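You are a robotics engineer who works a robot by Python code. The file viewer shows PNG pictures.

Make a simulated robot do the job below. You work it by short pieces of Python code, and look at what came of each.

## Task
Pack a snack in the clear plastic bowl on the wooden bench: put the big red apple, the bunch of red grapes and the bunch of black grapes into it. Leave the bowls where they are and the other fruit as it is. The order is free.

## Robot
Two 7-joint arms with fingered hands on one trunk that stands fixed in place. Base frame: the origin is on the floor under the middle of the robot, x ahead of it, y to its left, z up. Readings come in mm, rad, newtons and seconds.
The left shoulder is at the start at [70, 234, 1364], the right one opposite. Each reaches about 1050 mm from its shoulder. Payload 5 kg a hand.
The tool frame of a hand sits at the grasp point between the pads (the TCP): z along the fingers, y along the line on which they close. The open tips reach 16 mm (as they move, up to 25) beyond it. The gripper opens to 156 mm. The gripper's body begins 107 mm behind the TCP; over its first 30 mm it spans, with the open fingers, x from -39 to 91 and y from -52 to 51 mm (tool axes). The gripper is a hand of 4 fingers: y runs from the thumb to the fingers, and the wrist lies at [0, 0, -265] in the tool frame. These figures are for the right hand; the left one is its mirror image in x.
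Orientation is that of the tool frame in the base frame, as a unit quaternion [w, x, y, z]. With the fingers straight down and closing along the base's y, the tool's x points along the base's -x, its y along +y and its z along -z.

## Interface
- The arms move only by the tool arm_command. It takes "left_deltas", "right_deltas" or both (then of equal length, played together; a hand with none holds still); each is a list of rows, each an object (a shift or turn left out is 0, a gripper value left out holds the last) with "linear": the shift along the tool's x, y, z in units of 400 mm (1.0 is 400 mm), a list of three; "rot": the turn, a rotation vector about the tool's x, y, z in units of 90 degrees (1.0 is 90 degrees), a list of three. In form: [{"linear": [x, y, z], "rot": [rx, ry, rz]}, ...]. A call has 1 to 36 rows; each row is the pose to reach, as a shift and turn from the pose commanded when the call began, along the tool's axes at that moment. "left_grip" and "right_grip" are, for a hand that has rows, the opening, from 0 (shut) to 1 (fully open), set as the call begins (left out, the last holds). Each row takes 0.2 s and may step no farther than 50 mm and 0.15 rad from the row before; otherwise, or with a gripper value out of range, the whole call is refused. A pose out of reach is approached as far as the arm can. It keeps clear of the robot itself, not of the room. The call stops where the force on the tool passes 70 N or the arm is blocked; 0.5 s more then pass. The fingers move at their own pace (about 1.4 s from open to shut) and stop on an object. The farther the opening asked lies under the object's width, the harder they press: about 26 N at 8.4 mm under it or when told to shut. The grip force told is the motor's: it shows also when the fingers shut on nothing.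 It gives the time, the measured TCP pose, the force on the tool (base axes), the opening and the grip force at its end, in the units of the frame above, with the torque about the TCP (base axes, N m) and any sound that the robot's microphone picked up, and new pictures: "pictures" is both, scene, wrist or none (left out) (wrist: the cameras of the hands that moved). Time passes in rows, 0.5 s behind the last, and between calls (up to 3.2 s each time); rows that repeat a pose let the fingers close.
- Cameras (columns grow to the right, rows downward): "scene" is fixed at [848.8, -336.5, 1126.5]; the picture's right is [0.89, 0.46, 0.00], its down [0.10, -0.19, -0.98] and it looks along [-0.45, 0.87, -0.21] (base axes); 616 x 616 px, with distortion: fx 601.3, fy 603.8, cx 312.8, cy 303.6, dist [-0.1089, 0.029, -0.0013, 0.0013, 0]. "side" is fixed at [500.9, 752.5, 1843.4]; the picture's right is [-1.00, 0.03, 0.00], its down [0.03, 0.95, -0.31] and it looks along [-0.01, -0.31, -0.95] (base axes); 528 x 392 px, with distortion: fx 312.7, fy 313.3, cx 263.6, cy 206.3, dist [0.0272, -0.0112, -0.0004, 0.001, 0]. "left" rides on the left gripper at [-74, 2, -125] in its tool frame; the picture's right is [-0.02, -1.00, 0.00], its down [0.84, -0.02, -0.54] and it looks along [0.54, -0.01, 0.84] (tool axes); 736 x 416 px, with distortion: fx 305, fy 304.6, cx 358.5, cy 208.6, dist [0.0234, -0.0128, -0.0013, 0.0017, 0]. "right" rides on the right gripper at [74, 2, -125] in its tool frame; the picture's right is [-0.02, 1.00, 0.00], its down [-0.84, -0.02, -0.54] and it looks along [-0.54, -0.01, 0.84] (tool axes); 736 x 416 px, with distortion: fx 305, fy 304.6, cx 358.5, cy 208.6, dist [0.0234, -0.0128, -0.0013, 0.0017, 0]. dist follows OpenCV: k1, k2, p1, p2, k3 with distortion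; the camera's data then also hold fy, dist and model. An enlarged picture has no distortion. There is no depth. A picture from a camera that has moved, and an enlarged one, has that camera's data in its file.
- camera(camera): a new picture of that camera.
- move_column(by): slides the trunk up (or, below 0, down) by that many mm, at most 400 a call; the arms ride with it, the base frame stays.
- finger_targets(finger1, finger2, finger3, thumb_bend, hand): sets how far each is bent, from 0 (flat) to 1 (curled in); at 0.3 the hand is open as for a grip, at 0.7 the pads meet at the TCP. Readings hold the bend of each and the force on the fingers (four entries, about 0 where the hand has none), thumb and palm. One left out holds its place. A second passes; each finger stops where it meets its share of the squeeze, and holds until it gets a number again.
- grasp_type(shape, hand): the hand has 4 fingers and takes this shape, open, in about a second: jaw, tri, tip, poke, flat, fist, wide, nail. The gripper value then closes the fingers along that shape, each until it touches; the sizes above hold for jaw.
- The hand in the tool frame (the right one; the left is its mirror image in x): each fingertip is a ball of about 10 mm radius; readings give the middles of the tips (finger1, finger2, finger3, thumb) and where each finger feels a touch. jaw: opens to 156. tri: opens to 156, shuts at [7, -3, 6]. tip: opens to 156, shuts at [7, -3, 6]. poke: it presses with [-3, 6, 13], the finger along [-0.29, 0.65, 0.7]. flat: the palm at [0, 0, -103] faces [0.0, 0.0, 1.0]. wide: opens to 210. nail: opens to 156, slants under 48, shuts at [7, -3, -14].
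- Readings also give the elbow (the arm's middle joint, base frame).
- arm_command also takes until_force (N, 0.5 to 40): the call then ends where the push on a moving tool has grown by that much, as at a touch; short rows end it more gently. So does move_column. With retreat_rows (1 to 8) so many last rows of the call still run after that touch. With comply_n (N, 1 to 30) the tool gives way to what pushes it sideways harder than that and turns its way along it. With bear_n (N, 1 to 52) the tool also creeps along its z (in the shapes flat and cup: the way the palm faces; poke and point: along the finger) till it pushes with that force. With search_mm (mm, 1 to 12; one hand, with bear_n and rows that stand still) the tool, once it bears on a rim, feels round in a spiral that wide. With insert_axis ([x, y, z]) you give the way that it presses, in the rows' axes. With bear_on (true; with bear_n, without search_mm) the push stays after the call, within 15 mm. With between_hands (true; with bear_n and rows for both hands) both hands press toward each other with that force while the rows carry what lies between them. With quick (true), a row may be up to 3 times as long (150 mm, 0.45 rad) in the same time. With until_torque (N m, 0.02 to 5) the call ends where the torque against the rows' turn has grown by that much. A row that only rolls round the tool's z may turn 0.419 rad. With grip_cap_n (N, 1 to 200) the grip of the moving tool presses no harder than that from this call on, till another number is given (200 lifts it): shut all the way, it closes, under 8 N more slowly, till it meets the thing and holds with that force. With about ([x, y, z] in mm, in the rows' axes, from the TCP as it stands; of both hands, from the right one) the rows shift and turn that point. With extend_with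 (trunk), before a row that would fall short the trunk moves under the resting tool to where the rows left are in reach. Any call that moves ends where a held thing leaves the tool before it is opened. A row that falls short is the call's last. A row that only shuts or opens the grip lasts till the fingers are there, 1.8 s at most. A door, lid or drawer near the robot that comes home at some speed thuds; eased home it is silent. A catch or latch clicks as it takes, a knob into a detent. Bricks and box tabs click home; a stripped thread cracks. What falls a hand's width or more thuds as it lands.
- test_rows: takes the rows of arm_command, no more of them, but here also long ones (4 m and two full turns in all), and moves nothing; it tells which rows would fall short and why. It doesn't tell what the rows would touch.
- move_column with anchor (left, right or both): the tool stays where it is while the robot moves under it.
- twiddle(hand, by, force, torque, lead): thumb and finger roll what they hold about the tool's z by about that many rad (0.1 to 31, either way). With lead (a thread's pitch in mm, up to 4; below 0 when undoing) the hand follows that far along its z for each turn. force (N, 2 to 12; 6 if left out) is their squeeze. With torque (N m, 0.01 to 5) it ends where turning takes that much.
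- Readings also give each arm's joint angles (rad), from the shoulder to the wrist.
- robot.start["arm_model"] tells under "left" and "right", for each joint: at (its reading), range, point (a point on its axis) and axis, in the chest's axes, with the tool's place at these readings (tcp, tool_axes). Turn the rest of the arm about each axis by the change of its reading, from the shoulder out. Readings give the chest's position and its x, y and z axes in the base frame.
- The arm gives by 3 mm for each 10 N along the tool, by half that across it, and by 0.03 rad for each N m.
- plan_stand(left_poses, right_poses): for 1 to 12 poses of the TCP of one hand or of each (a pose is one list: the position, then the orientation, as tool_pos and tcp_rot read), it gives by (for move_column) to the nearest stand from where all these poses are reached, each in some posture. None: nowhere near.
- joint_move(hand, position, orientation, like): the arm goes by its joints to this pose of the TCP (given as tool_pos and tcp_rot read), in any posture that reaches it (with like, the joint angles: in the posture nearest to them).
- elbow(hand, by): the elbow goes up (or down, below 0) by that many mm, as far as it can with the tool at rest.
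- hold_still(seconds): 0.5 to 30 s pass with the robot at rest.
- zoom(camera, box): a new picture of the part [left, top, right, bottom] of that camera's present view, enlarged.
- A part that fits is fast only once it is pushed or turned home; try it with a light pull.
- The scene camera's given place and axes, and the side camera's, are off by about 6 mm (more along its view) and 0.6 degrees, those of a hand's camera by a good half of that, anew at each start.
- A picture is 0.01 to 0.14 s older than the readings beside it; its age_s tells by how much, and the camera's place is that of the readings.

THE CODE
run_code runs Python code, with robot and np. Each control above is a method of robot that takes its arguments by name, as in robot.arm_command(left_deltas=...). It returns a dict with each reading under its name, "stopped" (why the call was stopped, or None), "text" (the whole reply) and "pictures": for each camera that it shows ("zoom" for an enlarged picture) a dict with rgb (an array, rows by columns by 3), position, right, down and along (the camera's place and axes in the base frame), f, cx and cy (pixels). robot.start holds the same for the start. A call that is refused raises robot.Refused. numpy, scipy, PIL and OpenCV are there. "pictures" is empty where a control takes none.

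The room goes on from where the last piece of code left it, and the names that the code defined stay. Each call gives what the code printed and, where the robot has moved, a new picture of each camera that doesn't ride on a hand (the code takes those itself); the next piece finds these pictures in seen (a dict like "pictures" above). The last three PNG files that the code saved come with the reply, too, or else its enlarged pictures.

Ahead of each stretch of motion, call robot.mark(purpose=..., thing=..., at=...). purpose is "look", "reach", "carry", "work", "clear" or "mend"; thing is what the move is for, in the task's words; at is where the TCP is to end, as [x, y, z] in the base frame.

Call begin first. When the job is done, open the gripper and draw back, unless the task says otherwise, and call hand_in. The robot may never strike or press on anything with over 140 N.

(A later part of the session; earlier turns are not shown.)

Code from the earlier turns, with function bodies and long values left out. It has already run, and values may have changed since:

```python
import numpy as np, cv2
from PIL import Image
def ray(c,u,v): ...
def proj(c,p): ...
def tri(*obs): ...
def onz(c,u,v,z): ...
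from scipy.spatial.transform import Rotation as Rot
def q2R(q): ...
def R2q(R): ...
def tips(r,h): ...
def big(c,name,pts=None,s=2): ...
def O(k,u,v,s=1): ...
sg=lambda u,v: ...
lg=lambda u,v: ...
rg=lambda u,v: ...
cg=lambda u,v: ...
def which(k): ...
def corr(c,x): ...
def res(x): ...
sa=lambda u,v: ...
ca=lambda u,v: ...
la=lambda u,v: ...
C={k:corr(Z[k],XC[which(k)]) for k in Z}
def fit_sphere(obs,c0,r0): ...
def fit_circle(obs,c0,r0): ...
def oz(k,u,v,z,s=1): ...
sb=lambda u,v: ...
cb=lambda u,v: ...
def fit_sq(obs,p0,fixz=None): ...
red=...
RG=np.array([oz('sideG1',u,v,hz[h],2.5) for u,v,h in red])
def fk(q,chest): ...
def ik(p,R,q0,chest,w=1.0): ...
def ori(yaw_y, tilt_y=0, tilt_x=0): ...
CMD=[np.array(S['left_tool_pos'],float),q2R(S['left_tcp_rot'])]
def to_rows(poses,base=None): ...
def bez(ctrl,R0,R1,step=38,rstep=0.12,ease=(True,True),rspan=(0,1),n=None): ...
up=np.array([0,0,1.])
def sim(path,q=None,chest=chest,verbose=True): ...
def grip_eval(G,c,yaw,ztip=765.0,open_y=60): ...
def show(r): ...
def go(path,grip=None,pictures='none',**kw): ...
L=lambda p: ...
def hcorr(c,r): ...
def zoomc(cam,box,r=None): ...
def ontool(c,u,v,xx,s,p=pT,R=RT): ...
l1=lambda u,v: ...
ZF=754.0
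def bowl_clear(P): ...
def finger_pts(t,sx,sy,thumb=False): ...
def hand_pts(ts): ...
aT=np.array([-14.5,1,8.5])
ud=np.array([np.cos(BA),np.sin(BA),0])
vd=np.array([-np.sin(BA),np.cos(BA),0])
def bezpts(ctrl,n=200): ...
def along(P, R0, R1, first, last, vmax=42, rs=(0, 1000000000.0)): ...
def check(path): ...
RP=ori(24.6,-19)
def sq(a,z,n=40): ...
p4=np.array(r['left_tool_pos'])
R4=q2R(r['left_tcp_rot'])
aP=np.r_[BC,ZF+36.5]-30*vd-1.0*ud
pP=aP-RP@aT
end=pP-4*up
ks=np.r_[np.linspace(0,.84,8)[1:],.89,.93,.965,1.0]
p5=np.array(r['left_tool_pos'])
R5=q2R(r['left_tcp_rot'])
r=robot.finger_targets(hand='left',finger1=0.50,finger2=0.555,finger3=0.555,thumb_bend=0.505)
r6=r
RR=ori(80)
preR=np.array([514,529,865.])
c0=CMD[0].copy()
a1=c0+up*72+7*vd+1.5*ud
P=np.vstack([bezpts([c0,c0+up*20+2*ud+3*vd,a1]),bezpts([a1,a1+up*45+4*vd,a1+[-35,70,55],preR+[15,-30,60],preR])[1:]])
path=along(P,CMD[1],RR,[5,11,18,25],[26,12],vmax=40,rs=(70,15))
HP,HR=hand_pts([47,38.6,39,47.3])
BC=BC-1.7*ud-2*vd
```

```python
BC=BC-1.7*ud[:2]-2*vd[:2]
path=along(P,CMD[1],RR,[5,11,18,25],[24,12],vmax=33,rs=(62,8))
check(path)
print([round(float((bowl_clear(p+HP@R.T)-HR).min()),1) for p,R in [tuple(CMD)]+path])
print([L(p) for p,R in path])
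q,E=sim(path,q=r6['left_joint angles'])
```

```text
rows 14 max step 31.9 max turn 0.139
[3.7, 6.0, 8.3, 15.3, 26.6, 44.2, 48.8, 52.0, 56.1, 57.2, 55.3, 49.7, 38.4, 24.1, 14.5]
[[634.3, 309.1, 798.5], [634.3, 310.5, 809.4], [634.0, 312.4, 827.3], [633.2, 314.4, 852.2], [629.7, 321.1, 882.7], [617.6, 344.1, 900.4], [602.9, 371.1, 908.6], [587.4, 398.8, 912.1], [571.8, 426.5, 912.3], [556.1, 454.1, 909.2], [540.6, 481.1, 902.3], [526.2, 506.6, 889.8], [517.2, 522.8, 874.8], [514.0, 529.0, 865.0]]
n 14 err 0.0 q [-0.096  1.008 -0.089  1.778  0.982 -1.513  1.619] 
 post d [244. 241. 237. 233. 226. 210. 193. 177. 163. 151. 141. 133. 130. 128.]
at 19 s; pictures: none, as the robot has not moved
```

```python
robot.mark(purpose='reach',thing='bunch of red grapes',at=L(preR-up*90))
r=go(path,pictures='wrist');r7=r
C['l7']=zoomc('left',[230,0,500,200],r);C['s7']=zoomc('scene',[310,365,470,525]);C['d7']=zoomc('side',[190,148,258,214])
big(C['l7'],'a.png',RG,2);big(C['s7'],'b.png',None,1.5);big(C['d7'],'c.png',None,2.5)
```

```text
stopped None t 22.1
  tool_pos [513.3, 527.4, 864.5]
  contact_force [0.8, -0.5, 0.1]
  wrist_torque [0.02, 0.01, 0.01]
  width 82.4
  grip_force 0.0
  bend [0.5, 0.55, 0.55, 0.5]
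  finger forces [0.0, 0.0, 0.0, 0.1, 0.0, 0.0]
  fingertips [[-21.6, 48.4, 6.4], [22.7, 38.5, 6.5], [21.7, -38.9, 5.8], [-22.3, -49.1, 6.6]]
  joint angles [-0.108, 1.026, -0.089, 1.787, 1.0, -1.503, 1.623]
  elbow [82.4, 534.5, 1175.7]
  chest [0.7, 0.4, 1363.9] right [451.7, 31.0, 1097.7] [-0.4, -0.4, 0.4]
  pose err [-0.7 -1.6 -0.5] [-0.33  0.14 -0.21]
at 22 s; pictures: scene, side, a.png, b.png, c.png
```

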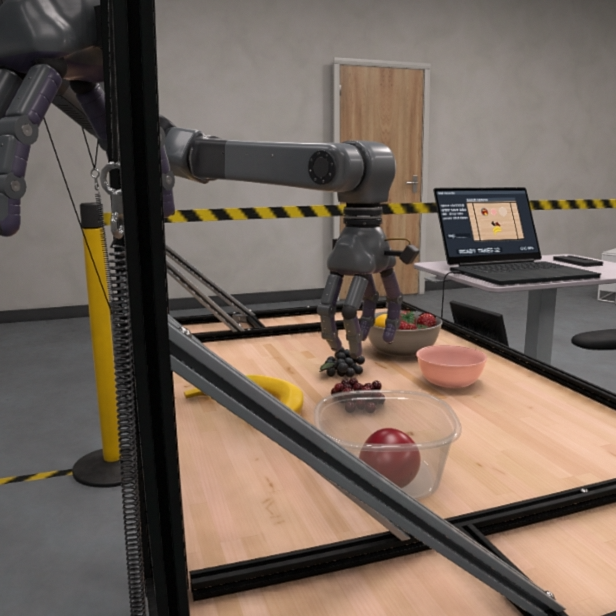

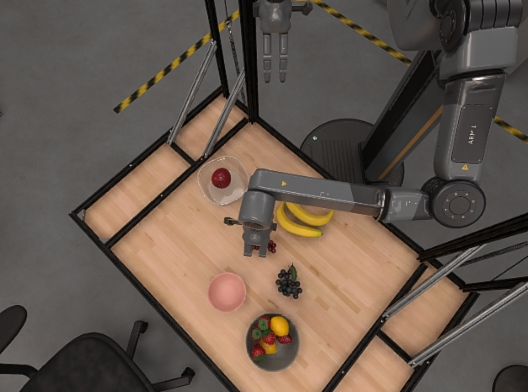

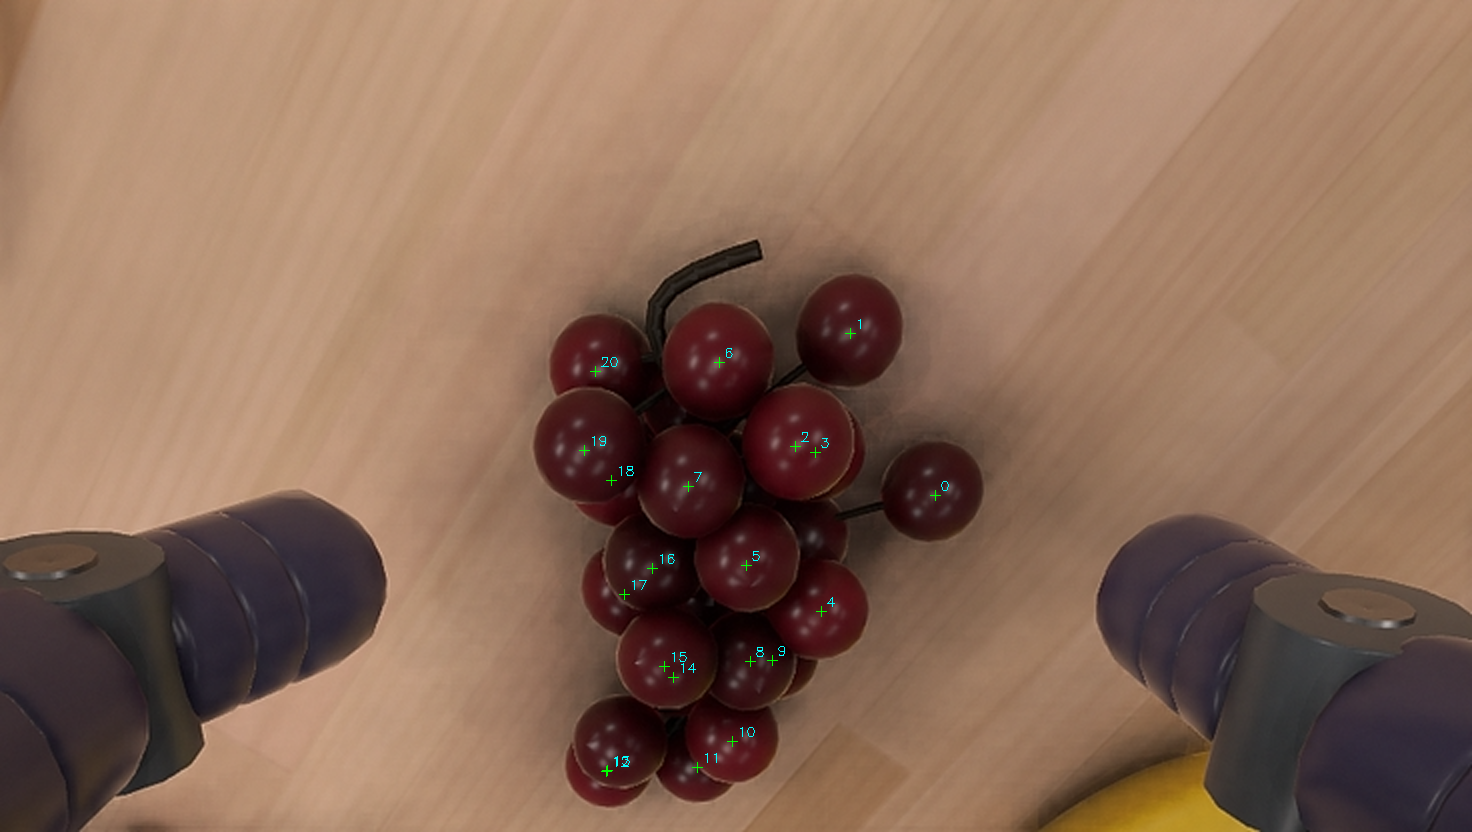

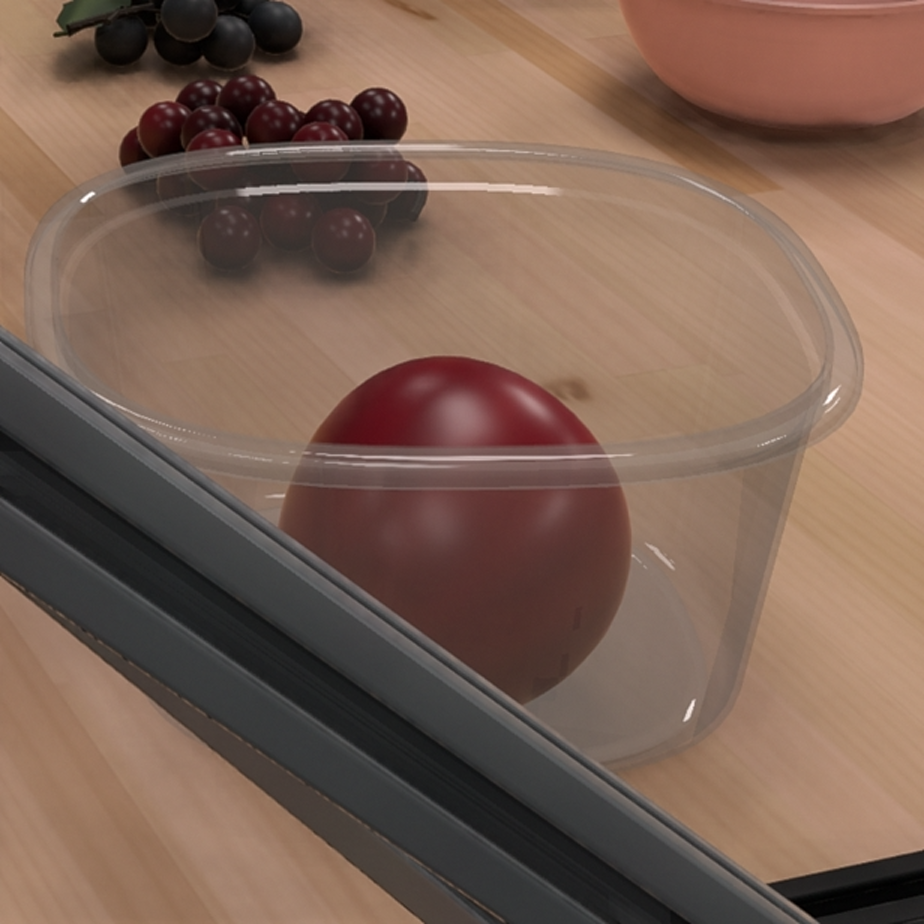

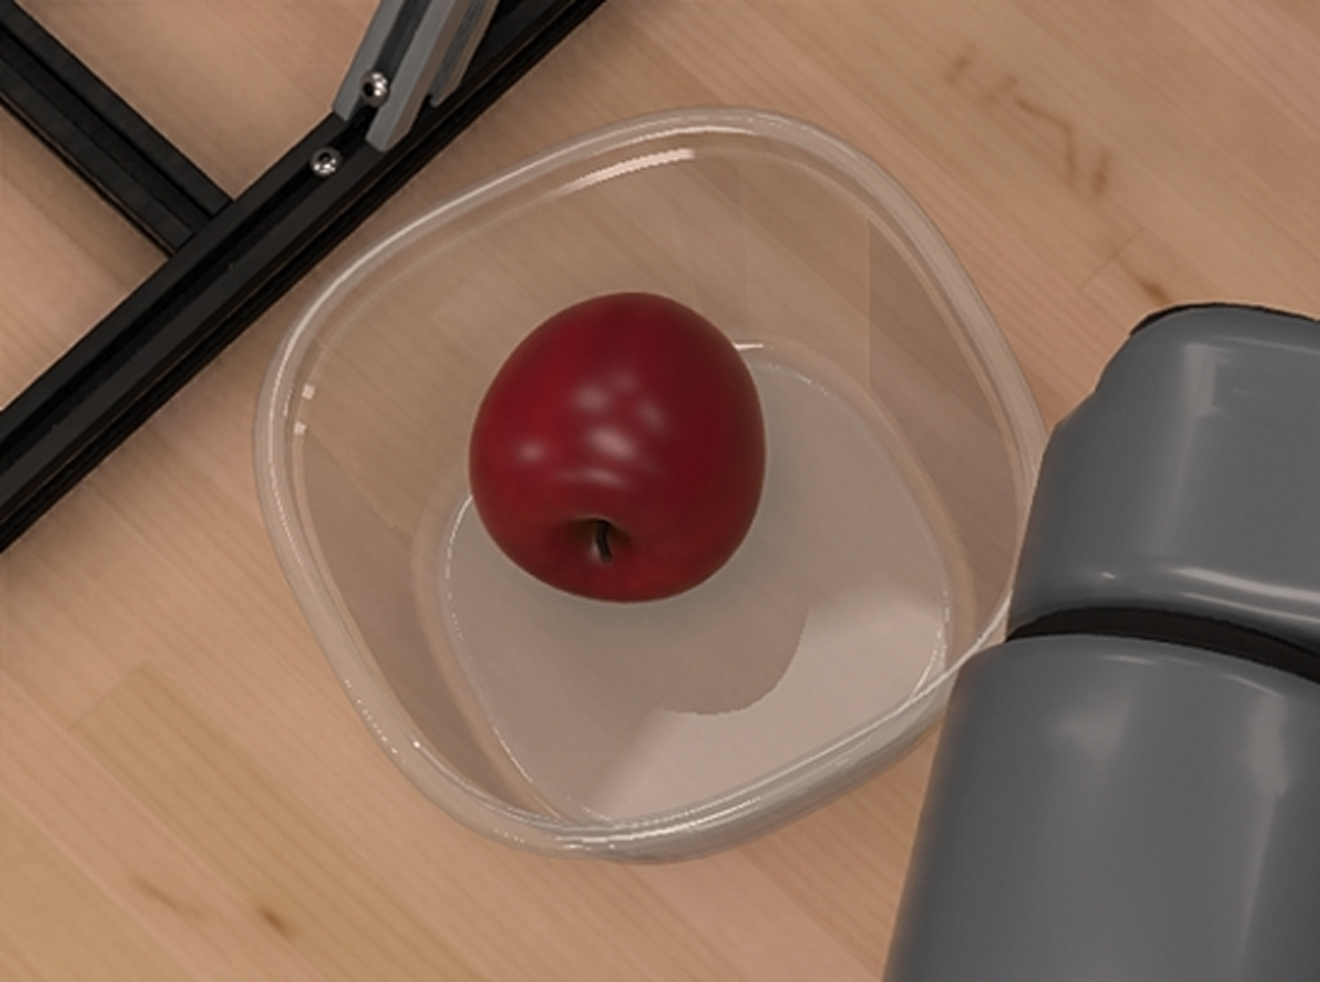

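```python
d7=lambda u,v:O('d7',u,v,2.5); s7=lambda u,v:O('s7',u,v,1.5); l7=lambda u,v:O('l7',u,v,2)
rim=[d7(*p) for p in [(710,105),(560,140),(400,208),(290,315),(252,435),(280,565),(345,712),(440,818),(580,860),(1025,372),(950,225),(850,135)]]+[s7(*p) for p in [(24,275),(55,208),(150,162),(300,145),(470,142),(640,156),(760,205),(845,305),(863,365),(825,437),(670,478),(460,489),(300,482)]]
f=fit_sq(rim,[632,318,833,89,89,.43,2.7]);print(f)
fl=[d7(*p) for p in [(480,484),(446,570),(480,700),(560,803),(950,625),(915,500),(840,400)]]
print(fit_sq(fl,[632,318,754,60,60,.45,2.6],754))
ap=[d7(*p) for p in [(632,292),(545,320),(490,380),(469,455),(490,540),(550,588),(630,602),(710,575),(755,510),(766,440),(750,365),(700,312)]]+[s7(*p) for p in [(440,356),(350,390),(281,525),(540,385),(600,440),(632,540),(605,635),(530,702)]]
AF,e=fit_sphere(ap,[642,293,790],36);print(AF,e)
rl={0:(932,491),1:(850,330),2:(798,442),4:(818,609),5:(747,557),6:(718,361),7:(690,481),8:(745,660),10:(732,737),11:(698,759),12:(608,764),13:(619,741),15:(666,658),16:(654,562),17:(627,590),19:(589,445),20:(600,365),3:(814,451),18:(617,478),9:(772,655)}
RG2=RG.copy()
for i,(u,v) in rl.items():
    k=sg(*red[i][:2]);p,e=tri((C['sideG1'],k[1],k[2]),(C['l7'],*l7(u,v)[1:]));RG2[i]=p;print(i,p,e)
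RG2=np.vstack([RG2,oz('l7',800,540,762,2),oz('l7',680,420,762,2)]);print(RG2[-2:])
```

```text
(array([630.99, 317.12, 833.06,  88.88,  90.94,   0.4 ,   2.71]), array([-0.5, -0.7,  0.2, -0.6,  0.5,  0.1,  0.4, -0.1, -1. , -0. ,  0.8,
        0.1, -0.5, -0.1, -0.2, -0.4,  0.8,  2.1, -0.5, -0.5, -0.2,  0.7,
       -0.4,  0.8,  1. ]))
(array([630.74, 316.7 , 754.  ,  59.87,  59.69,   0.45,   2.55]), array([-0. , -0. ,  0.1, -0.1,  0.1, -0.1,  0. ,  0. ]))
[645.6 292.4 790.7  37. ] [ 1.5 -0.9 -1.6 -0.6  1.5  0.8  0.2  0.5 -1.1 -1.3  1.   2.   0.1 -0.5
 -1.  -0.4  0.1  0.3 -0.2 -0.4]
0 [512.4 488.7 759.8] [0.4, 0.4]
1 [542.  500.9 760.2] [0.1, 0.1]
2 [530.3 512.5 779.8] [0.0, 0.0]
4 [498.5 511.9 772.6] [0.3, 0.3]
5 [512.2 523.1 779. ] [0.2, 0.2]
6 [543.2 523.4 773.1] [0.1, 0.1]
7 [526.7 530.6 779.8] [0.1, 0.1]
8 [491.  526.  773.6] [0.5, 0.5]
10 [474.8 531.  771.4] [0.2, 0.2]
11 [464.3 539.4 758.5] [0.2, 0.2]
12 [466.1 557.9 758.5] [0.2, 0.2]
13 [476.9 552.7 770.8] [0.3, 0.3]
15 [496.1 540.  779. ] [0.2, 0.2]
16 [511.  539.8 770.7] [0.1, 0.1]
17 [502.6 547.  759.4] [0.0, 0.0]
19 [535.  546.  779.3] [0.1, 0.1]
20 [542.7 544.1 757.8] [0.0, 0.0]
3 [523.3 509.2 761.2] [0.1, 0.1]
18 [523.7 545.  759.1] [0.3, 0.3]
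9 [485.1 521.5 759.5] [0.2, 0.2]
[[508.  513.7 762. ]
 [532.4 531.7 762. ]]
at 22 s; pictures: none, as the robot has not moved
```

```python
BC=np.array([630.9,317.0]);BA=np.radians(24.0)
ud=np.array([np.cos(BA),np.sin(BA),0]);vd=np.array([-np.sin(BA),np.cos(BA),0])
RG2[14,2]=760
AF=np.array(AF)
def contacts(G,p,R,rb):
    Lc=(G-p)@R;out=[]
    for sx,sy in((-22,1),(22,1),(22,-1),(-22,-1)):
        dx=Lc[:,0]-sx;dz=Lc[:,2]-6;h=(rb+10)**2-dx**2-dz**2;ok=h>0
        if not ok.any(): return None
        y=np.where(ok,sy*Lc[:,1]+np.sqrt(np.maximum(h,0)),-99);o=np.argsort(-y);i=o[0]
        n=np.array([dx[i],dz[i]])/(rb+10)
        # second berry within 2.5 mm: finger nests between the two
        j=o[1];n2=np.array([dx[j],dz[j]])/(rb+10)
        if y[i]-y[j]<2.5:
            d=n2-n;k=np.clip(-(n@d)/(d@d),0,1);n=n+k*d
        out.append((y[i],n[0],n[1],i))
    return np.array(out)
def gscore(G,p,R,rb):
    sc=[]
    for e in([0,0,0],[1.5,0,0],[-1.5,0,0],[0,0,1.5],[0,0,-1.5]):
        c=contacts(G,p+R@np.array(e),R,rb)
        if c is None: return 9
        sc.append(np.mean(c[:,1]**2)+np.mean(np.where(c[:,2]>0,2,.7)*c[:,2]**2)+.5*np.max(c[:,1]**2+c[:,2]**2))
    return np.mean(sc)
def grips(G,rb,yaws,oxs,zs,pitches=(0,)):
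    m=G.mean(0);out=[]
    for yaw in yaws:
      for pt in pitches:
        R=ori(yaw,pt)
        for ox in oxs:
            for z in zs:
                if z-22*abs(np.sin(np.radians(pt)))<763.5: continue
                p=np.r_[m[:2],z]+ox*ori(yaw)[:,0]-6*R[:,2]
                c=contacts(G,p,R,rb)
                if c is None: continue
                p=p+R[:,1]*(max(c[0,0],c[1,0])-max(c[2,0],c[3,0]))/2
                out.append((gscore(G,p,R,rb),yaw,pt,ox,z,p))
    out.sort(key=lambda a:a[0]);return out
GR=grips(RG2,8.6,range(50,105,5),range(-14,9,2),(764,767,770,773,776,779),(-10,0,10))
from scipy.optimize import minimize
def release(G,rb,p,R,obst,x0s,extra=4.0,mar=2.0):
    c=contacts(G,p,R,rb);t=max(c[:,0].max()+extra,0)
    HP,HR=hand_pts([t]*4);Gt=(G-p)@R
    def pose(x): return np.r_[BC,0]+x[0]*ud+x[1]*vd+x[2]*up,ori(x[3],x[4],x[5])
    def cons(x):
        pp,RRr=pose(x);H=pp+HP@RRr.T;B=pp+Gt@RRr.T
        o=[bowl_clear(H)-HR-mar,bowl_clear(B)-rb]
        for oc,orr in obst:
            o+= [np.linalg.norm(H-oc,axis=1)-orr-HR-1,np.linalg.norm(B-oc,axis=1)-orr-rb]
        return np.concatenate(o)
    def obj(x):
        pp,RRr=pose(x);return (pp+Gt.mean(0)@RRr.T)[2]
    best=None
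    for x0 in x0s:
        s=minimize(obj,x0,constraints={'type':'ineq','fun':cons},method='SLSQP',bounds=[(-40,40),(-40,50),(760,900),(x0[3]-50,x0[3]+50),(-30,30),(-30,30)],options={'maxiter':60})
        if cons(s.x).min()>-.3 and(best is None or s.fun<best[0]): best=(s.fun,s.x,t)
    return best
for g in GR[:14]:
    R=ori(g[1],g[2]);c=contacts(RG2,g[5],R,8.6)
    b=release(RG2,8.6,g[5],R,[(AF[:3],37)],[[0,20,850,114,0,0],[0,20,850,90,0,10],[0,20,850,140,0,-10]])
    print(round(g[0],2),g[1:5],L(g[5]),c[:,0].round(),c[:,3],'| rel',None if b is None else (round(b[0]),b[1].round(),round(b[2])))
```

```text
0.16 (70, -10, 0, 779) [509.8, 537.7, 784.9] [35. 14. 35. 34.] [19. 15.  8.  2.] | rel (824, array([ -8.,  27., 840.,  40., -30.,  -1.]), 39)
0.18 (90, 10, -10, 770) [519.0, 521.9, 775.9] [38. 36. 28. 38.] [20. 15.  4.  1.] | rel (819, array([-27.,  -4., 834.,  98., -22.,  17.]), 42)
0.18 (70, 0, -2, 779) [512.6, 536.4, 785.0] [35. 16. 34. 35.] [19. 15.  8.  2.] | rel (821, array([ -8.,  28., 838.,  40., -24.,  -0.]), 39)
0.19 (65, -10, -2, 779) [512.1, 536.2, 784.9] [36. 14. 36. 32.] [19. 15.  8.  2.] | rel (824, array([-10.,  26., 840.,  40., -30.,   1.]), 40)
0.19 (85, -10, -8, 779) [514.9, 529.3, 784.9] [36. 27. 36. 33.] [19. 15.  4.  2.] | rel (820, array([-18.,  25., 828.,  64.,  30., -12.]), 40)
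0.19 (75, 0, 0, 779) [509.6, 535.7, 785.0] [35. 18. 31. 35.] [19. 15.  8.  2.] | rel (822, array([ -5.,  28., 838.,  40., -26.,  -2.]), 39)
0.19 (90, 10, -12, 770) [521.0, 522.0, 775.9] [39. 36. 29. 39.] [20. 17.  4.  1.] | rel (813, array([ -4.,  17., 828.,  40., -26.,   2.]), 43)
0.2 (85, 0, -6, 776) [514.0, 530.1, 782.0] [36. 26. 36. 34.] [19. 15.  4.  2.] | rel (824, array([ 24.,  32., 840., 154., -13., -10.]), 40)
0.21 (85, -10, -6, 779) [513.0, 530.0, 784.9] [36. 26. 36. 34.] [19. 15.  4.  2.] | rel (824, array([ 19.,  32., 842., 151., -30.,   3.]), 40)
0.21 (100, -10, -2, 776) [508.3, 533.0, 781.9] [26. 42. 36. 42.] [19. 13.  4.  2.] | rel (820, array([ -1.,  35., 835., 190.,   5., -21.]), 46)
0.22 (65, -10, 0, 779) [510.3, 537.0, 784.9] [36. 14. 36. 31.] [19. 15. 10.  2.] | rel (824, array([-24.,  34., 843., 147.,  -1., -13.]), 40)
0.22 (85, -10, -8, 776) [514.9, 529.3, 781.9] [36. 28. 36. 33.] [19. 17.  4.  2.] | rel (820, array([-16.,  30., 826.,  64.,  30., -12.]), 40)
0.23 (80, -10, -8, 779) [515.0, 529.5, 784.9] [37. 25. 37. 32.] [19. 15.  4.  2.] | rel (820, array([-13.,  33., 829.,  64.,  30., -17.]), 41)
0.23 (80, 0, -8, 776) [516.1, 529.4, 782.0] [37. 25. 37. 32.] [19. 15.  4.  2.] | rel (819, array([ -5.,  21., 836.,  40., -29.,  -1.]), 41)
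at 22 s; pictures: none, as the robot has not moved
```

```python
import time
def release(G,rb,p,R,obst,x0s,extra=3.5,mar=1.5,indiv=True,lim=25):
    c=contacts(G,p,R,rb);ts=c[:,0]+extra if indiv else [c[:,0].max()+extra]*4
    HP,HR=hand_pts(np.maximum(ts,10));Gt=(G-p)@R
    def pose(x): return np.r_[BC,0]+x[0]*ud+x[1]*vd+x[2]*up,ori(x[3],x[4],x[5])
    OC=np.array([o[0] for o in obst]);OR=np.array([o[1] for o in obst])
    def cons(x):
        pp,RRr=pose(x);H=pp+HP@RRr.T;B=pp+Gt@RRr.T
        return np.concatenate([bowl_clear(H)-HR-mar,bowl_clear(B)-rb,(np.linalg.norm(H[:,None]-OC,axis=2)-OR).min(1)-HR-.5,(np.linalg.norm(B[:,None]-OC,axis=2)-OR).min(1)-rb])
    def obj(x):
        pp,RRr=pose(x);return (pp+Gt.mean(0)@RRr.T)[2]
    best=None
    for x0 in x0s:
        s=minimize(obj,x0,constraints={'type':'ineq','fun':cons},method='SLSQP',bounds=[(-40,40),(-40,50),(760,900),(x0[3]-45,x0[3]+45),(-lim,lim),(-lim,lim)],options={'maxiter':40})
        if cons(s.x).min()>-.3 and(best is None or s.fun<best[0]):
            pp,RRr=pose(s.x);B=pp+Gt@RRr.T;best=(s.fun,s.x,ts,B[:,2].min()-rb,B)
    return best
t0=time.time()
GR=grips(RG2,8.6,range(0,180,6),range(-20,25,3),(765,770,775,779),(0,))
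print(time.time()-t0,len(GR))
seen_=set();n=0
for g in GR:
    key=(g[1]//12,g[3]//6)
    if key in seen_: continue
    seen_.add(key);n+=1
    if n>26 or time.time()-t0>100: break
    R=ori(g[1],g[2]);c=contacts(RG2,g[5],R,8.6)
    y0=g[1]+(24-160)
    b=release(RG2,8.6,g[5],R,[(AF[:3],37)],[[0,20,850,y0+k,0,0] for k in(0,180,-40,140,40,220)])
    print(round(g[0],2),g[1:5],L(g[5]),c[:,0].round(),c[:,3],'| rel',None if b is None else (round(b[0]),round(b[3]),b[1].round()))
```

```text
2.334731340408325 1742
0.16 (48, 0, 13, 770) [501.4, 541.6, 776.0] [42. 10. 42. 42.] [19. 13. 10.  4.] | rel (816, 782, array([  -2.,   20.,  829., -132.,   25.,    3.]))
0.21 (54, 0, 10, 770) [502.5, 539.0, 776.0] [41. 13. 41. 40.] [19. 13. 10.  4.] | rel (818, 784, array([  -2.,   21.,  829., -133.,   25.,    2.]))
0.22 (12, 0, 10, 775) [509.9, 540.1, 781.0] [ 48. -12.  48.  35.] [ 6. 13. 13.  8.] | rel (812, 780, array([  13.,   25.,  828., -158.,   25.,    5.]))
0.22 (78, 0, 13, 765) [493.1, 522.1, 771.0] [46. 44. 13. 46.] [18. 13.  9.  0.] | rel (821, 787, array([  -6.,   17.,  829., -143.,   25.,  -10.]))
0.22 (18, 0, 13, 775) [507.9, 543.1, 781.0] [44. -9. 44. 36.] [ 6. 13. 13.  4.] | rel (812, 780, array([  14.,   21.,  830., -153.,   25.,    4.]))
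0.23 (90, 0, -8, 779) [516.0, 529.7, 785.0] [35. 29. 35. 34.] [19. 15.  4.  2.] | rel (817, 783, array([-24.,  30., 836., 198., -25.,  -5.]))
0.24 (72, 0, 10, 765) [495.8, 524.3, 771.0] [46. 38. 18. 46.] [18. 13.  9.  0.] | rel (827, 794, array([-11.,   6., 834., 170.,  25.,  -1.]))
0.24 (60, 0, 19, 765) [492.0, 539.8, 771.0] [38. 21. 32. 38.] [18. 13. 11.  4.] | rel (818, 784, array([   7.,   13.,  830., -126.,   25.,   -8.]))
0.25 (78, 0, -8, 775) [516.1, 529.2, 781.0] [37. 25. 37. 31.] [19. 15.  4.  2.] | rel (819, 780, array([-14.,  21., 834.,  55., -25.,   7.]))
0.25 (54, 0, 19, 765) [493.4, 541.7, 771.0] [38. 17. 36. 38.] [18. 13. 11.  4.] | rel (819, 785, array([-11.,  14., 831., -77.,  25.,  -1.]))
0.27 (24, 0, 16, 775) [506.0, 546.1, 781.0] [41. -6. 41. 38.] [19. 13. 13.  4.] | rel (812, 782, array([  -7.,   18.,  830., -116.,   21.,   -0.]))
0.28 (24, 0, -20, 765) [521.9, 513.8, 771.0] [31. 48. 48. 36.] [ 1. 20.  9.  0.] | rel (825, 788, array([ 18.,  -3., 837., -49., -25.,  -6.]))
0.28 (72, 0, -2, 779) [512.1, 535.8, 785.0] [35. 17. 33. 35.] [19. 15.  8.  2.] | rel (813, 795, array([-19.,  19., 831., -54.,   1.,  -2.]))
0.28 (36, 0, 16, 765) [501.5, 544.5, 771.0] [50.  3. 50. 39.] [20. 13. 11.  9.] | rel (816, 783, array([  -1.,   18.,  827., -141.,   25.,   -8.]))
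0.3 (60, 0, 13, 775) [498.8, 539.6, 781.0] [41. 18. 37. 41.] [19. 13. 10.  4.] | rel (816, 783, array([-18.,  16., 833., -75.,  25.,   8.]))
0.3 (168, 0, 19, 765) [499.3, 511.9, 771.0] [57.  0. 35. 57.] [11.  0.  0.  6.] | rel (815, 788, array([ -6.,  42., 827.,  33.,  25.,  -2.]))
0.3 (42, 0, 10, 775) [504.4, 539.7, 781.0] [44.  5. 44. 41.] [19. 13. 10.  4.] | rel (816, 787, array([-19.,  16., 831., -88.,  16.,   7.]))
0.3 (66, 0, -5, 779) [515.5, 534.0, 785.0] [35. 16. 35. 32.] [19. 15.  4.  2.] | rel (813, 794, array([-23.,  20., 831., -62.,   5.,  -3.]))
0.31 (84, 0, -5, 775) [513.1, 530.4, 781.0] [36. 26. 36. 34.] [19. 13.  4.  2.] | rel (820, 783, array([-10.,  23., 834.,  50., -25.,   3.]))
0.32 (30, 0, 22, 775) [503.7, 552.4, 781.0] [42. -7. 39. 42.] [19. 13. 13.  8.] | rel (810, 778, array([ -10.,   13.,  831., -105.,   24.,   -0.]))
0.33 (60, 0, -17, 775) [520.8, 517.7, 781.0] [34. 32. 34. 14.] [ 6. 16.  4.  1.] | rel (818, 795, array([-32.,  34., 834., -84.,  -7.,   3.]))
0.33 (18, 0, -14, 765) [515.1, 517.1, 771.0] [38. 51. 51. 29.] [ 1. 20. 10.  0.] | rel (803, 774, array([   1.,   37.,  811., -136.,  -25.,   18.]))
0.33 (162, 0, -11, 779) [509.5, 540.5, 785.0] [-6. 47. 47. 39.] [19. 10.  2. 19.] | rel (802, 767, array([  8.,  33., 820., 227., -25.,  25.]))
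0.34 (162, 0, 19, 765) [497.3, 512.9, 771.0] [57. -4. 39. 57.] [12.  0.  0.  6.] | rel (819, 792, array([ -8.,  41., 830.,  32.,  25.,   5.]))
0.34 (24, 0, -17, 765) [519.3, 515.9, 771.0] [33. 49. 49. 35.] [ 1. 20. 10.  0.] | rel (822, 788, array([ -3.,  11., 832.,  36., -25.,   3.]))
0.35 (78, 0, -14, 765) [521.6, 526.3, 771.0] [38. 34. 36. 38.] [20. 17.  4.  1.] | rel (819, 780, array([-11.,  12., 828.,  56., -25.,   9.]))
at 22 s; pictures: none, as the robot has not moved
```

```python
import matplotlib; matplotlib.use('Agg'); import matplotlib.pyplot as plt
def tob(P): 
    d=np.atleast_2d(P)-np.r_[BC,0];return np.stack([d@ud,d@vd,d[:,2]],1)
def rest(G,rb,dyaw0):
    m=G.mean(0);Gt=G-np.r_[m[:2],G[:,2].min()-rb-ZF]
    def B(x): return np.r_[BC,0]+x[0]*ud+x[1]*vd+Gt@Rot.from_euler('z',x[2],degrees=True).as_matrix().T
    def f(x):
        b=B(x);b2=b.copy();b2[:,2]+=0
        d=tob(b);n=2.7;g=(np.abs(d[:,0])**n+np.abs(d[:,1])**n)**(1/n);a=np.interp(b[:,2],[754,757,763,822,834],[60,64,67,79,81.5])
        return -min((a-g-rb).min(),(np.linalg.norm(b-AF[:3],axis=1)-37-rb).min())
    s=minimize(f,[0,30,dyaw0],method='Nelder-Mead',options={'initial_simplex':np.array([[0,30,dyaw0],[8,30,dyaw0],[0,38,dyaw0],[0,30,dyaw0+12]])})
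    return -s.fun,s.x,B(s.x)
RS=[rest(RG2,8.6,d) for d in(25,45,65,205,225,245)]
for a in RS: print(round(a[0],1),a[1].round(1))
def release2(G,rb,p,R,obst,Brest,x0,extra=3.5,mar=1.5,indiv=True,lim=25,w=0.03):
    c=contacts(G,p,R,rb);ts=c[:,0]+extra if indiv else [c[:,0].max()+extra]*4
    HP,HR=hand_pts(np.maximum(ts,10));Gt=(G-p)@R
    def pose(x): return np.r_[BC,0]+x[0]*ud+x[1]*vd+x[2]*up,ori(x[3],x[4],x[5])
    OC=np.array([o[0] for o in obst]);OR=np.array([o[1] for o in obst])
    def cons(x):
        pp,RRr=pose(x);H=pp+HP@RRr.T;B=pp+Gt@RRr.T
        return np.concatenate([bowl_clear(H)-HR-mar,bowl_clear(B)-rb,(np.linalg.norm(H[:,None]-OC,axis=2)-OR).min(1)-HR-.5,(np.linalg.norm(B[:,None]-OC,axis=2)-OR).min(1)-rb])
    def obj(x):
        pp,RRr=pose(x);B=pp+Gt@RRr.T;return B[:,2].mean()+w*np.mean(np.sum((B-Brest)[:,:2]**2,1))
    s=minimize(obj,x0,constraints={'type':'ineq','fun':cons},method='SLSQP',bounds=[(-40,40),(-40,50),(760,900),(x0[3]-45,x0[3]+45),(-lim,lim),(-lim,lim)],options={'maxiter':60})
    pp,RRr=pose(s.x);B=pp+Gt@RRr.T
    return dict(x=s.x,com=B[:,2].mean(),low=B[:,2].min()-rb,rms=np.sqrt(np.mean(np.sum((B-Brest)[:,:2]**2,1))),ok=cons(s.x).min(),B=B,H=pp+HP@RRr.T,HR=HR,ts=ts,p=pp,R=RRr)
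def draw(ax,B,rb,H=None,HR=None,extra=()):
    for a,z in((67,763),(81.5,834)): q=tob(sq(a,z,80));ax.plot(q[:,0],q[:,1],'k',lw=.6)
    a=tob(AF[:3])[0];ax.add_patch(plt.Circle(a[:2],37,color='r',alpha=.3))
    for G,col in extra:
        for b in tob(G): ax.add_patch(plt.Circle(b[:2],8.6,color=col,alpha=.2))
    for b in tob(B): ax.add_patch(plt.Circle(b[:2],rb,color='m',alpha=.4))
    if H is not None:
        for b,r_ in zip(tob(H),HR):
            if b[2]<860: ax.add_patch(plt.Circle(b[:2],r_,color='b',alpha=.12))
    ax.set_xlim(-100,100);ax.set_ylim(-100,100);ax.set_aspect(1)
fig,axs=plt.subplots(3,4,figsize=(16,12));axs=axs.ravel();k=0
cand=[]
for yaw,ox,z in((78,-14,765),(82,-7,776),(72,-2,779)):
    g=grips(RG2,8.6,[yaw],[ox],[z])[0];R=ori(yaw)
    for a in (max(RS[:3],key=lambda a:a[0]),max(RS[3:],key=lambda a:a[0])):
      for w in(0.02,0.08):
        o=release2(RG2,8.6,g[5],R,[(AF[:3],37)],a[2],[0,25,850,yaw+a[1][2],0,0],w=w);cand.append((g,o))
        print(k,yaw,ox,z,w,o['x'].round(),'com',round(o['com']),'low',round(o['low']),'rms',round(o['rms']),round(o['ok'],1))
        draw(axs[k],o['B'],8.6,o['H'],o['HR'],[(a[2],'g')]);axs[k].set_title(str(k));k+=1
plt.tight_layout();plt.savefig('a.png',dpi=80);plt.close()
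```

```text
Traceback (most recent call last):
  File "code35", line 2, in <module>
    import matplotlib; matplotlib.use('Agg'); import matplotlib.pyplot as plt
    ^^^^^^^^^^^^^^^^^
ModuleNotFoundError: No module named 'matplotlib'
at 22 s; pictures: none, as the robot has not moved
```

```python
def tob(P): 
    d=np.atleast_2d(P)-np.r_[BC,0];return np.stack([d@ud,d@vd,d[:,2]],1)
def rest(G,rb,dyaw0):
    m=G.mean(0);Gt=G-np.r_[m[:2],G[:,2].min()-rb-ZF]
    def B(x): return np.r_[BC,0]+x[0]*ud+x[1]*vd+Gt@Rot.from_euler('z',x[2],degrees=True).as_matrix().T
    def f(x):
        b=B(x)
        d=tob(b);n=2.7;g=(np.abs(d[:,0])**n+np.abs(d[:,1])**n)**(1/n);a=np.interp(b[:,2],[754,757,763,822,834],[60,64,67,79,81.5])
        return -min((a-g-rb).min(),(np.linalg.norm(b-AF[:3],axis=1)-37-rb).min())
    s=minimize(f,[0,30,dyaw0],method='Nelder-Mead',options={'initial_simplex':np.array([[0,30,dyaw0],[8,30,dyaw0],[0,38,dyaw0],[0,30,dyaw0+12]])})
    return -s.fun,s.x,B(s.x)
RS=[rest(RG2,8.6,d) for d in(25,45,65,205,225,245)]
for a in RS: print(round(a[0],1),a[1].round(1))
def release2(G,rb,p,R,obst,Brest,x0,extra=3.5,mar=1.5,indiv=True,lim=25,w=0.03):
    c=contacts(G,p,R,rb);ts=c[:,0]+extra if indiv else [c[:,0].max()+extra]*4
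    HP,HR=hand_pts(np.maximum(ts,10));Gt=(G-p)@R
    def pose(x): return np.r_[BC,0]+x[0]*ud+x[1]*vd+x[2]*up,ori(x[3],x[4],x[5])
    OC=np.array([o[0] for o in obst]);OR=np.array([o[1] for o in obst])
    def cons(x):
        pp,RRr=pose(x);H=pp+HP@RRr.T;B=pp+Gt@RRr.T
        return np.concatenate([bowl_clear(H)-HR-mar,bowl_clear(B)-rb,(np.linalg.norm(H[:,None]-OC,axis=2)-OR).min(1)-HR-.5,(np.linalg.norm(B[:,None]-OC,axis=2)-OR).min(1)-rb])
    def obj(x):
        pp,RRr=pose(x);B=pp+Gt@RRr.T;return B[:,2].mean()+w*np.mean(np.sum((B-Brest)[:,:2]**2,1))
    s=minimize(obj,x0,constraints={'type':'ineq','fun':cons},method='SLSQP',bounds=[(-40,40),(-40,50),(760,900),(x0[3]-45,x0[3]+45),(-lim,lim),(-lim,lim)],options={'maxiter':60})
    pp,RRr=pose(s.x);B=pp+Gt@RRr.T
    return dict(x=s.x,com=B[:,2].mean(),low=B[:,2].min()-rb,rms=np.sqrt(np.mean(np.sum((B-Brest)[:,:2]**2,1))),ok=cons(s.x).min(),B=B,H=pp+HP@RRr.T,HR=HR,ts=ts,p=pp,R=RRr)
def draw(B,rb,H=None,HR=None,extra=(),title=''):
    im=np.full((360,360,3),255,np.uint8);s=1.8;T=lambda b:(int(180+s*b[0]),int(180-s*b[1]))
    for a,z in((67,763),(81.5,834)): cv2.polylines(im,[np.array([T(b) for b in tob(sq(a,z,80))])],True,(0,0,0),1)
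    cv2.circle(im,T(tob(AF[:3])[0]),int(37*s),(255,150,150),-1)
    for G,col in extra:
        for b in tob(G): cv2.circle(im,T(b),int(8.6*s),col,-1)
    for b in tob(B): cv2.circle(im,T(b),int(rb*s),(160,0,160),2)
    if H is not None:
        for i,(b,r_) in enumerate(zip(tob(H),HR)):
            if i%18 in(0,6) : cv2.circle(im,T(b),int(r_*s),(0,0,255),2 if i%18==0 else 1)
    cv2.putText(im,title,(4,16),0,.5,(0,0,0),1);return im
def sheet(ims,n=4):
    while len(ims)%n: ims.append(ims[0]*0)
    Image.fromarray(np.vstack([np.hstack(ims[i:i+n]) for i in range(0,len(ims),n)])).save('a.png')
cand=[];ims=[]
for yaw,ox,z in((78,-14,765),(82,-7,776),(72,-2,779)):
    g=grips(RG2,8.6,[yaw],[ox],[z])[0];R=ori(yaw)
    for a in (max(RS[:3],key=lambda a:a[0]),max(RS[3:],key=lambda a:a[0])):
      for w in(0.02,0.08):
        o=release2(RG2,8.6,g[5],R,[(AF[:3],37)],a[2],[0,25,850,yaw+a[1][2],0,0],w=w);cand.append((g,o))
        print(len(ims),yaw,ox,z,w,o['x'].round(),'com',round(o['com']),'low',round(o['low']),'rms',round(o['rms']),round(o['ok'],1))
        ims.append(draw(o['B'],8.6,o['H'],o['HR'],[(a[2],(190,240,190))],str(len(ims))))
sheet(ims)
```

```text
-3.9 [ 3.1 31.  49.6]
-3.9 [ 3.1 31.  49.6]
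-3.9 [ 3.1 31.  49.6]
-2.3 [-13.7  20.1 223.7]
-2.1 [-13.7  20.  225.4]
-8.1 [ -2.3  37.3 250.2]
0 78 -14 765 0.02 [ 12.  22. 841. 114. -11.   7.] com 835 low 806 rms 13 0.0
1 78 -14 765 0.08 [ 15.  35. 846. 131. -19.   2.] com 838 low 805 rms 4 0.0
2 78 -14 765 0.02 [-21.  14. 835. 315.   3.  -8.] com 832 low 810 rms 8 -0.0
3 78 -14 765 0.08 [-25.  16. 840. 305.  -7.  -9.] com 835 low 812 rms 4 -0.0
4 82 -7 776 0.02 [  2.  36. 844. 124. -20.   1.] com 828 low 795 rms 6 -0.0
5 82 -7 776 0.08 [  5.  34. 846. 129. -16.   1.] com 830 low 800 rms 3 0.0
6 82 -7 776 0.02 [-23.  21. 833. 310.   9.   2.] com 820 low 796 rms 5 -0.0
7 82 -7 776 0.08 [-23.  21. 833. 309.   9.   1.] com 820 low 797 rms 5 -0.0
8 72 -2 779 0.02 [ -1.  43. 838. 119. -16. -12.] com 819 low 789 rms 10 -0.0
9 72 -2 779 0.08 [ -2.  39. 841. 121. -19.  -6.] com 822 low 791 rms 4 0.0
10 72 -2 779 0.02 [-18.  20. 831. 304.   1.  -2.] com 813 low 795 rms 8 -0.0
11 72 -2 779 0.08 [-17.  20. 831. 302.   4.  -1.] com 814 low 794 rms 8 -0.0
at 22 s; pictures: a.png
```

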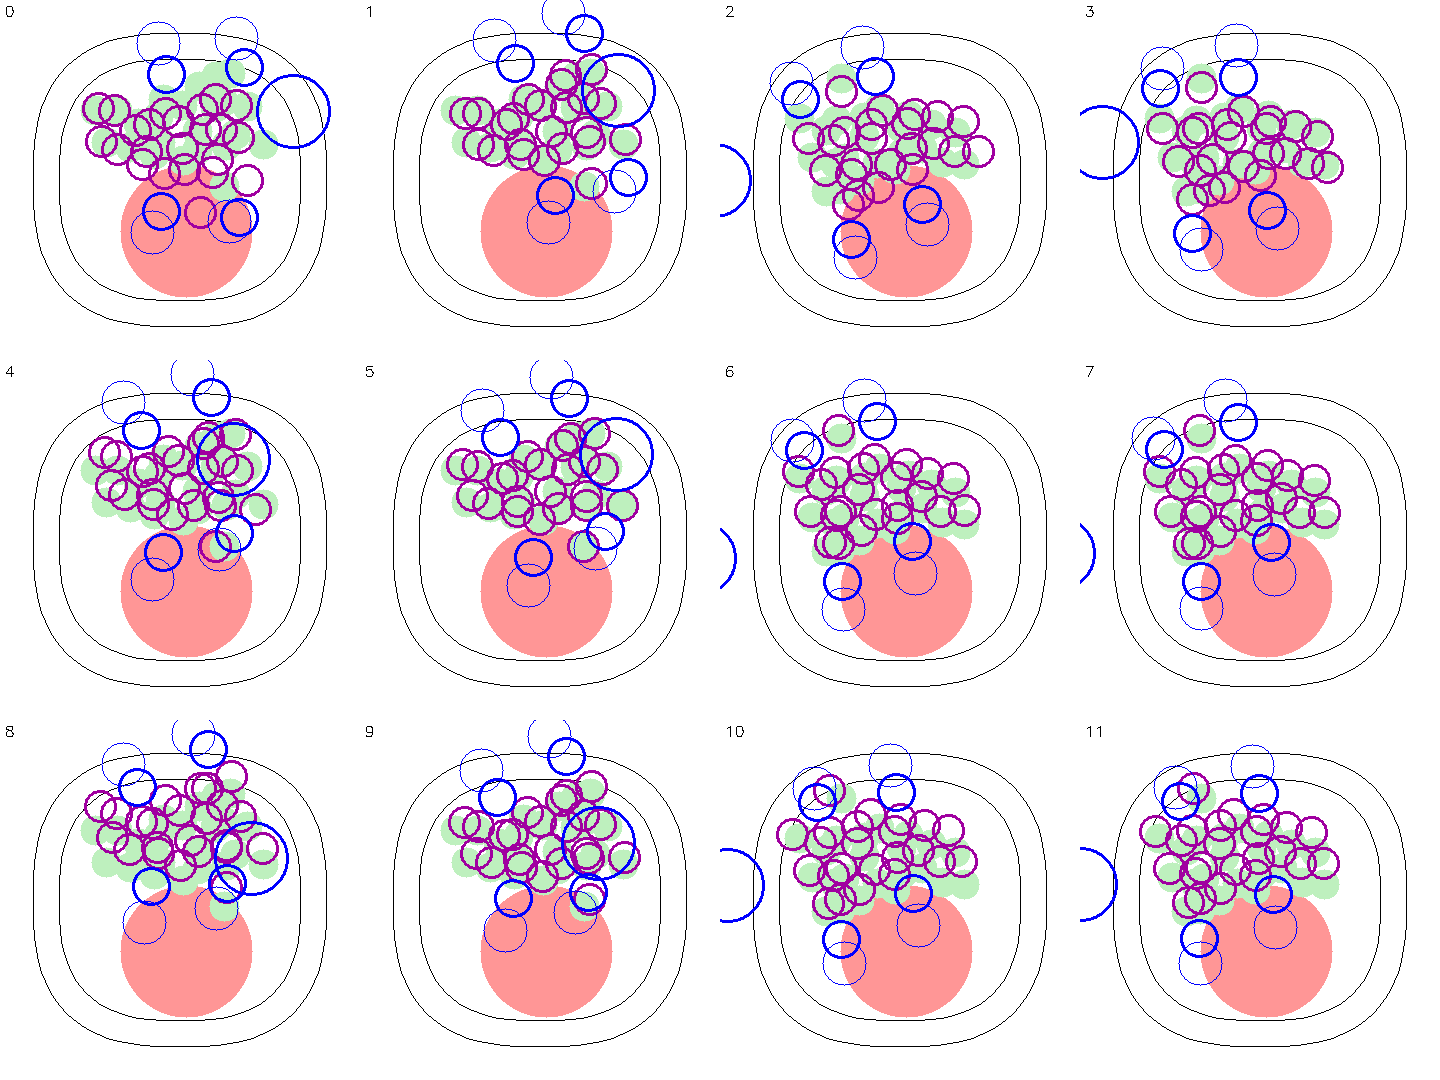

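```python
G2=grips(RG2,8.6,range(66,92,4),range(-10,3,2),(773,775,777))
for g in G2[:14]:
    R=ori(g[1]);c=contacts(RG2,g[5],R,8.6)
    o=release2(RG2,8.6,g[5],R,[(AF[:3],37)],RS[0][2],[0,30,850,g[1]+49,-10,0],w=.02)
    o2=release2(RG2,8.6,g[5],R,[(AF[:3],37)],RS[0][2],[0,30,850,g[1]+49,-10,0],w=.02,indiv=False)
    print(round(g[0],2),g[1:5],L(g[5]),c[:,0].round(),c[:,3],c[:,1].round(1),c[:,2].round(1),'|',o['x'].round(),round(o['com']),round(o['low']),'|',round(o2['com']))
```

```text
0.21 (86, 0, -6, 777) [514.0, 530.2, 783.0] [36. 27. 36. 34.] [19. 15.  4.  2.] [ 0.1  0.  -0.4  0.2] [-0.1 -0.   0.2 -0.2] | [  2.  38. 844. 128. -18.  -1.] 827 797 | 829
0.22 (82, 0, -8, 777) [516.0, 529.5, 783.0] [37. 26. 37. 32.] [19. 15.  4.  2.] [ 0.3 -0.  -0.4  0.3] [-0.1 -0.1  0.2 -0.2] | [  3.  36. 845. 125. -20.   1.] 827 794 | 829
0.22 (82, 0, -10, 777) [517.9, 528.5, 783.0] [37. 27. 37. 31.] [19. 15.  4.  2.] [ 0.4  0.1 -0.3  0.2] [-0.1 -0.1  0.2  0.1] | [  5.  35. 845. 126. -21.   2.] 827 793 | 825
0.24 (82, 0, -6, 775) [514.1, 530.2, 781.0] [36. 25. 36. 33.] [19. 15.  4.  2.] [ 0.2 -0.2 -0.5  0. ] [-0.2 -0.2  0.1  0. ] | [  1.  36. 844. 123. -20.   0.] 829 797 | 830
0.25 (78, 0, -8, 775) [516.1, 529.2, 781.0] [37. 25. 37. 31.] [19. 15.  4.  2.] [ 0.4 -0.1 -0.5  0. ] [-0.2 -0.   0.1  0. ] | [  3.  35. 844. 120. -20.   0.] 828 796 | 830
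0.27 (82, 0, -6, 777) [514.2, 530.6, 783.0] [36. 25. 36. 34.] [19. 15.  4.  2.] [ 0.2 -0.2 -0.5  0.2] [-0.1 -0.1  0.2 -0.2] | [  2.  39. 844. 125. -17.  -3.] 827 797 | 829
0.28 (78, 0, -8, 777) [516.2, 529.6, 783.0] [37. 24. 37. 32.] [19. 15.  4.  2.] [ 0.4 -0.  -0.5  0.2] [-0.1 -0.1  0.2 -0.2] | [  4.  38. 844. 122. -18.  -2.] 826 796 | 829
0.28 (78, 0, -10, 777) [517.9, 528.3, 783.0] [37. 25. 37. 30.] [19. 15.  4.  2.] [ 0.5  0.1 -0.3  0.4] [-0.1 -0.1  0.2 -0.2] | [  5.  35. 845. 122. -20.   1.] 826 793 | 828
0.31 (78, 0, -6, 775) [514.3, 530.6, 781.0] [37. 23. 37. 32.] [19. 15.  4.  2.] [ 0.3 -0.1 -0.6  0.1] [-0.2 -0.2  0.1 -0.3] | [  2.  39. 843. 120. -16.  -4.] 828 798 | 831
0.31 (86, 0, -8, 777) [516.0, 529.4, 783.0] [36. 28. 36. 33.] [19. 15.  4.  2.] [ 0.2 -0.1 -0.3  0.2] [-0.1 -0.1  0.2  0.1] | [  3.  38. 845. 134. -21.   2.] 827 794 | 822
0.33 (74, 0, -8, 775) [516.2, 529.3, 781.0] [37. 23. 37. 30.] [19. 15.  4.  2.] [ 0.5 -0.  -0.5  0.2] [-0.2 -0.   0.1 -0.3] | [  4.  36. 843. 117. -20.  -1.] 828 795 | 829
0.33 (78, 0, -6, 777) [514.4, 531.0, 783.0] [37. 23. 37. 33.] [19. 15.  4.  2.] [ 0.3 -0.1 -0.6  0.1] [-0.1 -0.1  0.2 -0.2] | [  2.  39. 843. 122. -16.  -4.] 826 796 | 829
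0.34 (82, 0, -4, 777) [512.3, 531.7, 783.0] [36. 24. 36. 35.] [19. 15.  4.  2.] [ 0.1  0.  -0.6  0.1] [-0.1 -0.   0.2 -0.2] | [  0.  40. 843. 125. -16.  -5.] 826 797 | 828
0.35 (74, 0, -8, 777) [516.3, 529.7, 783.0] [37. 23. 37. 31.] [19. 15.  4.  2.] [ 0.5  0.  -0.5  0.2] [-0.1 -0.1  0.2 -0.2] | [  4.  39. 843. 118. -16.  -4.] 825 796 | 828
at 22 s; pictures: none, as the robot has not moved
```

```python
CMD[0]=np.array(r7['left_tool_pos'],float);CMD[1]=q2R(r7['left_tcp_rot'])
RR=ori(85);pR=np.array([514.5,530.0,783.2])
robot.mark(purpose='reach',thing='bunch of red grapes',at=L(pR))
c0=CMD[0].copy();rv=Rot.from_matrix(CMD[1].T@RR).as_rotvec()
path=[(np.r_[(c0+(pR-c0)*min(1,1.6*k))[:2],(c0+(pR-c0)*k)[2]],CMD[1]@Rot.from_rotvec(rv*min(1,1.6*k)).as_matrix()) for k in(.12,.36,.62,.82,.94,1.0)]
r=go(path,grip=0.48,pictures='none');r8=r
p8=np.array(r['left_tool_pos']);R8=q2R(r['left_tcp_rot'])
print(contacts(RG2,p8,R8,8.6))
C['l8']=zoomc('left',[200,40,540,290],r)
big(C['l8'],'a.png',list(RG2),2)
```

```text
stopped None t 23.6
  tool_pos [515.4, 531.0, 781.7]
  contact_force [-0.3, -0.5, 0.5]
  wrist_torque [-0.03, -0.01, -0.03]
  width 74.6
  grip_force 0.1
  bend [0.51, 0.51, 0.51, 0.51]
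  finger forces [0.0, 0.1, 0.0, 0.0, 0.0, 0.0]
  fingertips [[-21.8, 47.1, 6.2], [21.8, 46.4, 5.9], [22.4, -46.6, 6.8], [-22.2, -47.2, 7.2]]
  joint angles [-0.037, 0.915, -0.216, 1.614, 0.888, -1.396, 1.656]
  elbow [95.1, 507.7, 1142.6]
  chest [0.7, 0.5, 1363.9] right [451.7, 31.0, 1097.6] [-0.5, 0.1, 0.9]
  pose err [ 0.9  1.  -1.5] [0.24 0.33 0.19]
[[34.439  0.2   -0.196 19.   ]
 [25.557 -0.109 -0.169 15.   ]
 [37.507 -0.367  0.168  4.   ]
 [35.784  0.105  0.069  1.   ]]
at 24 s; pictures: scene, side, a.png
```

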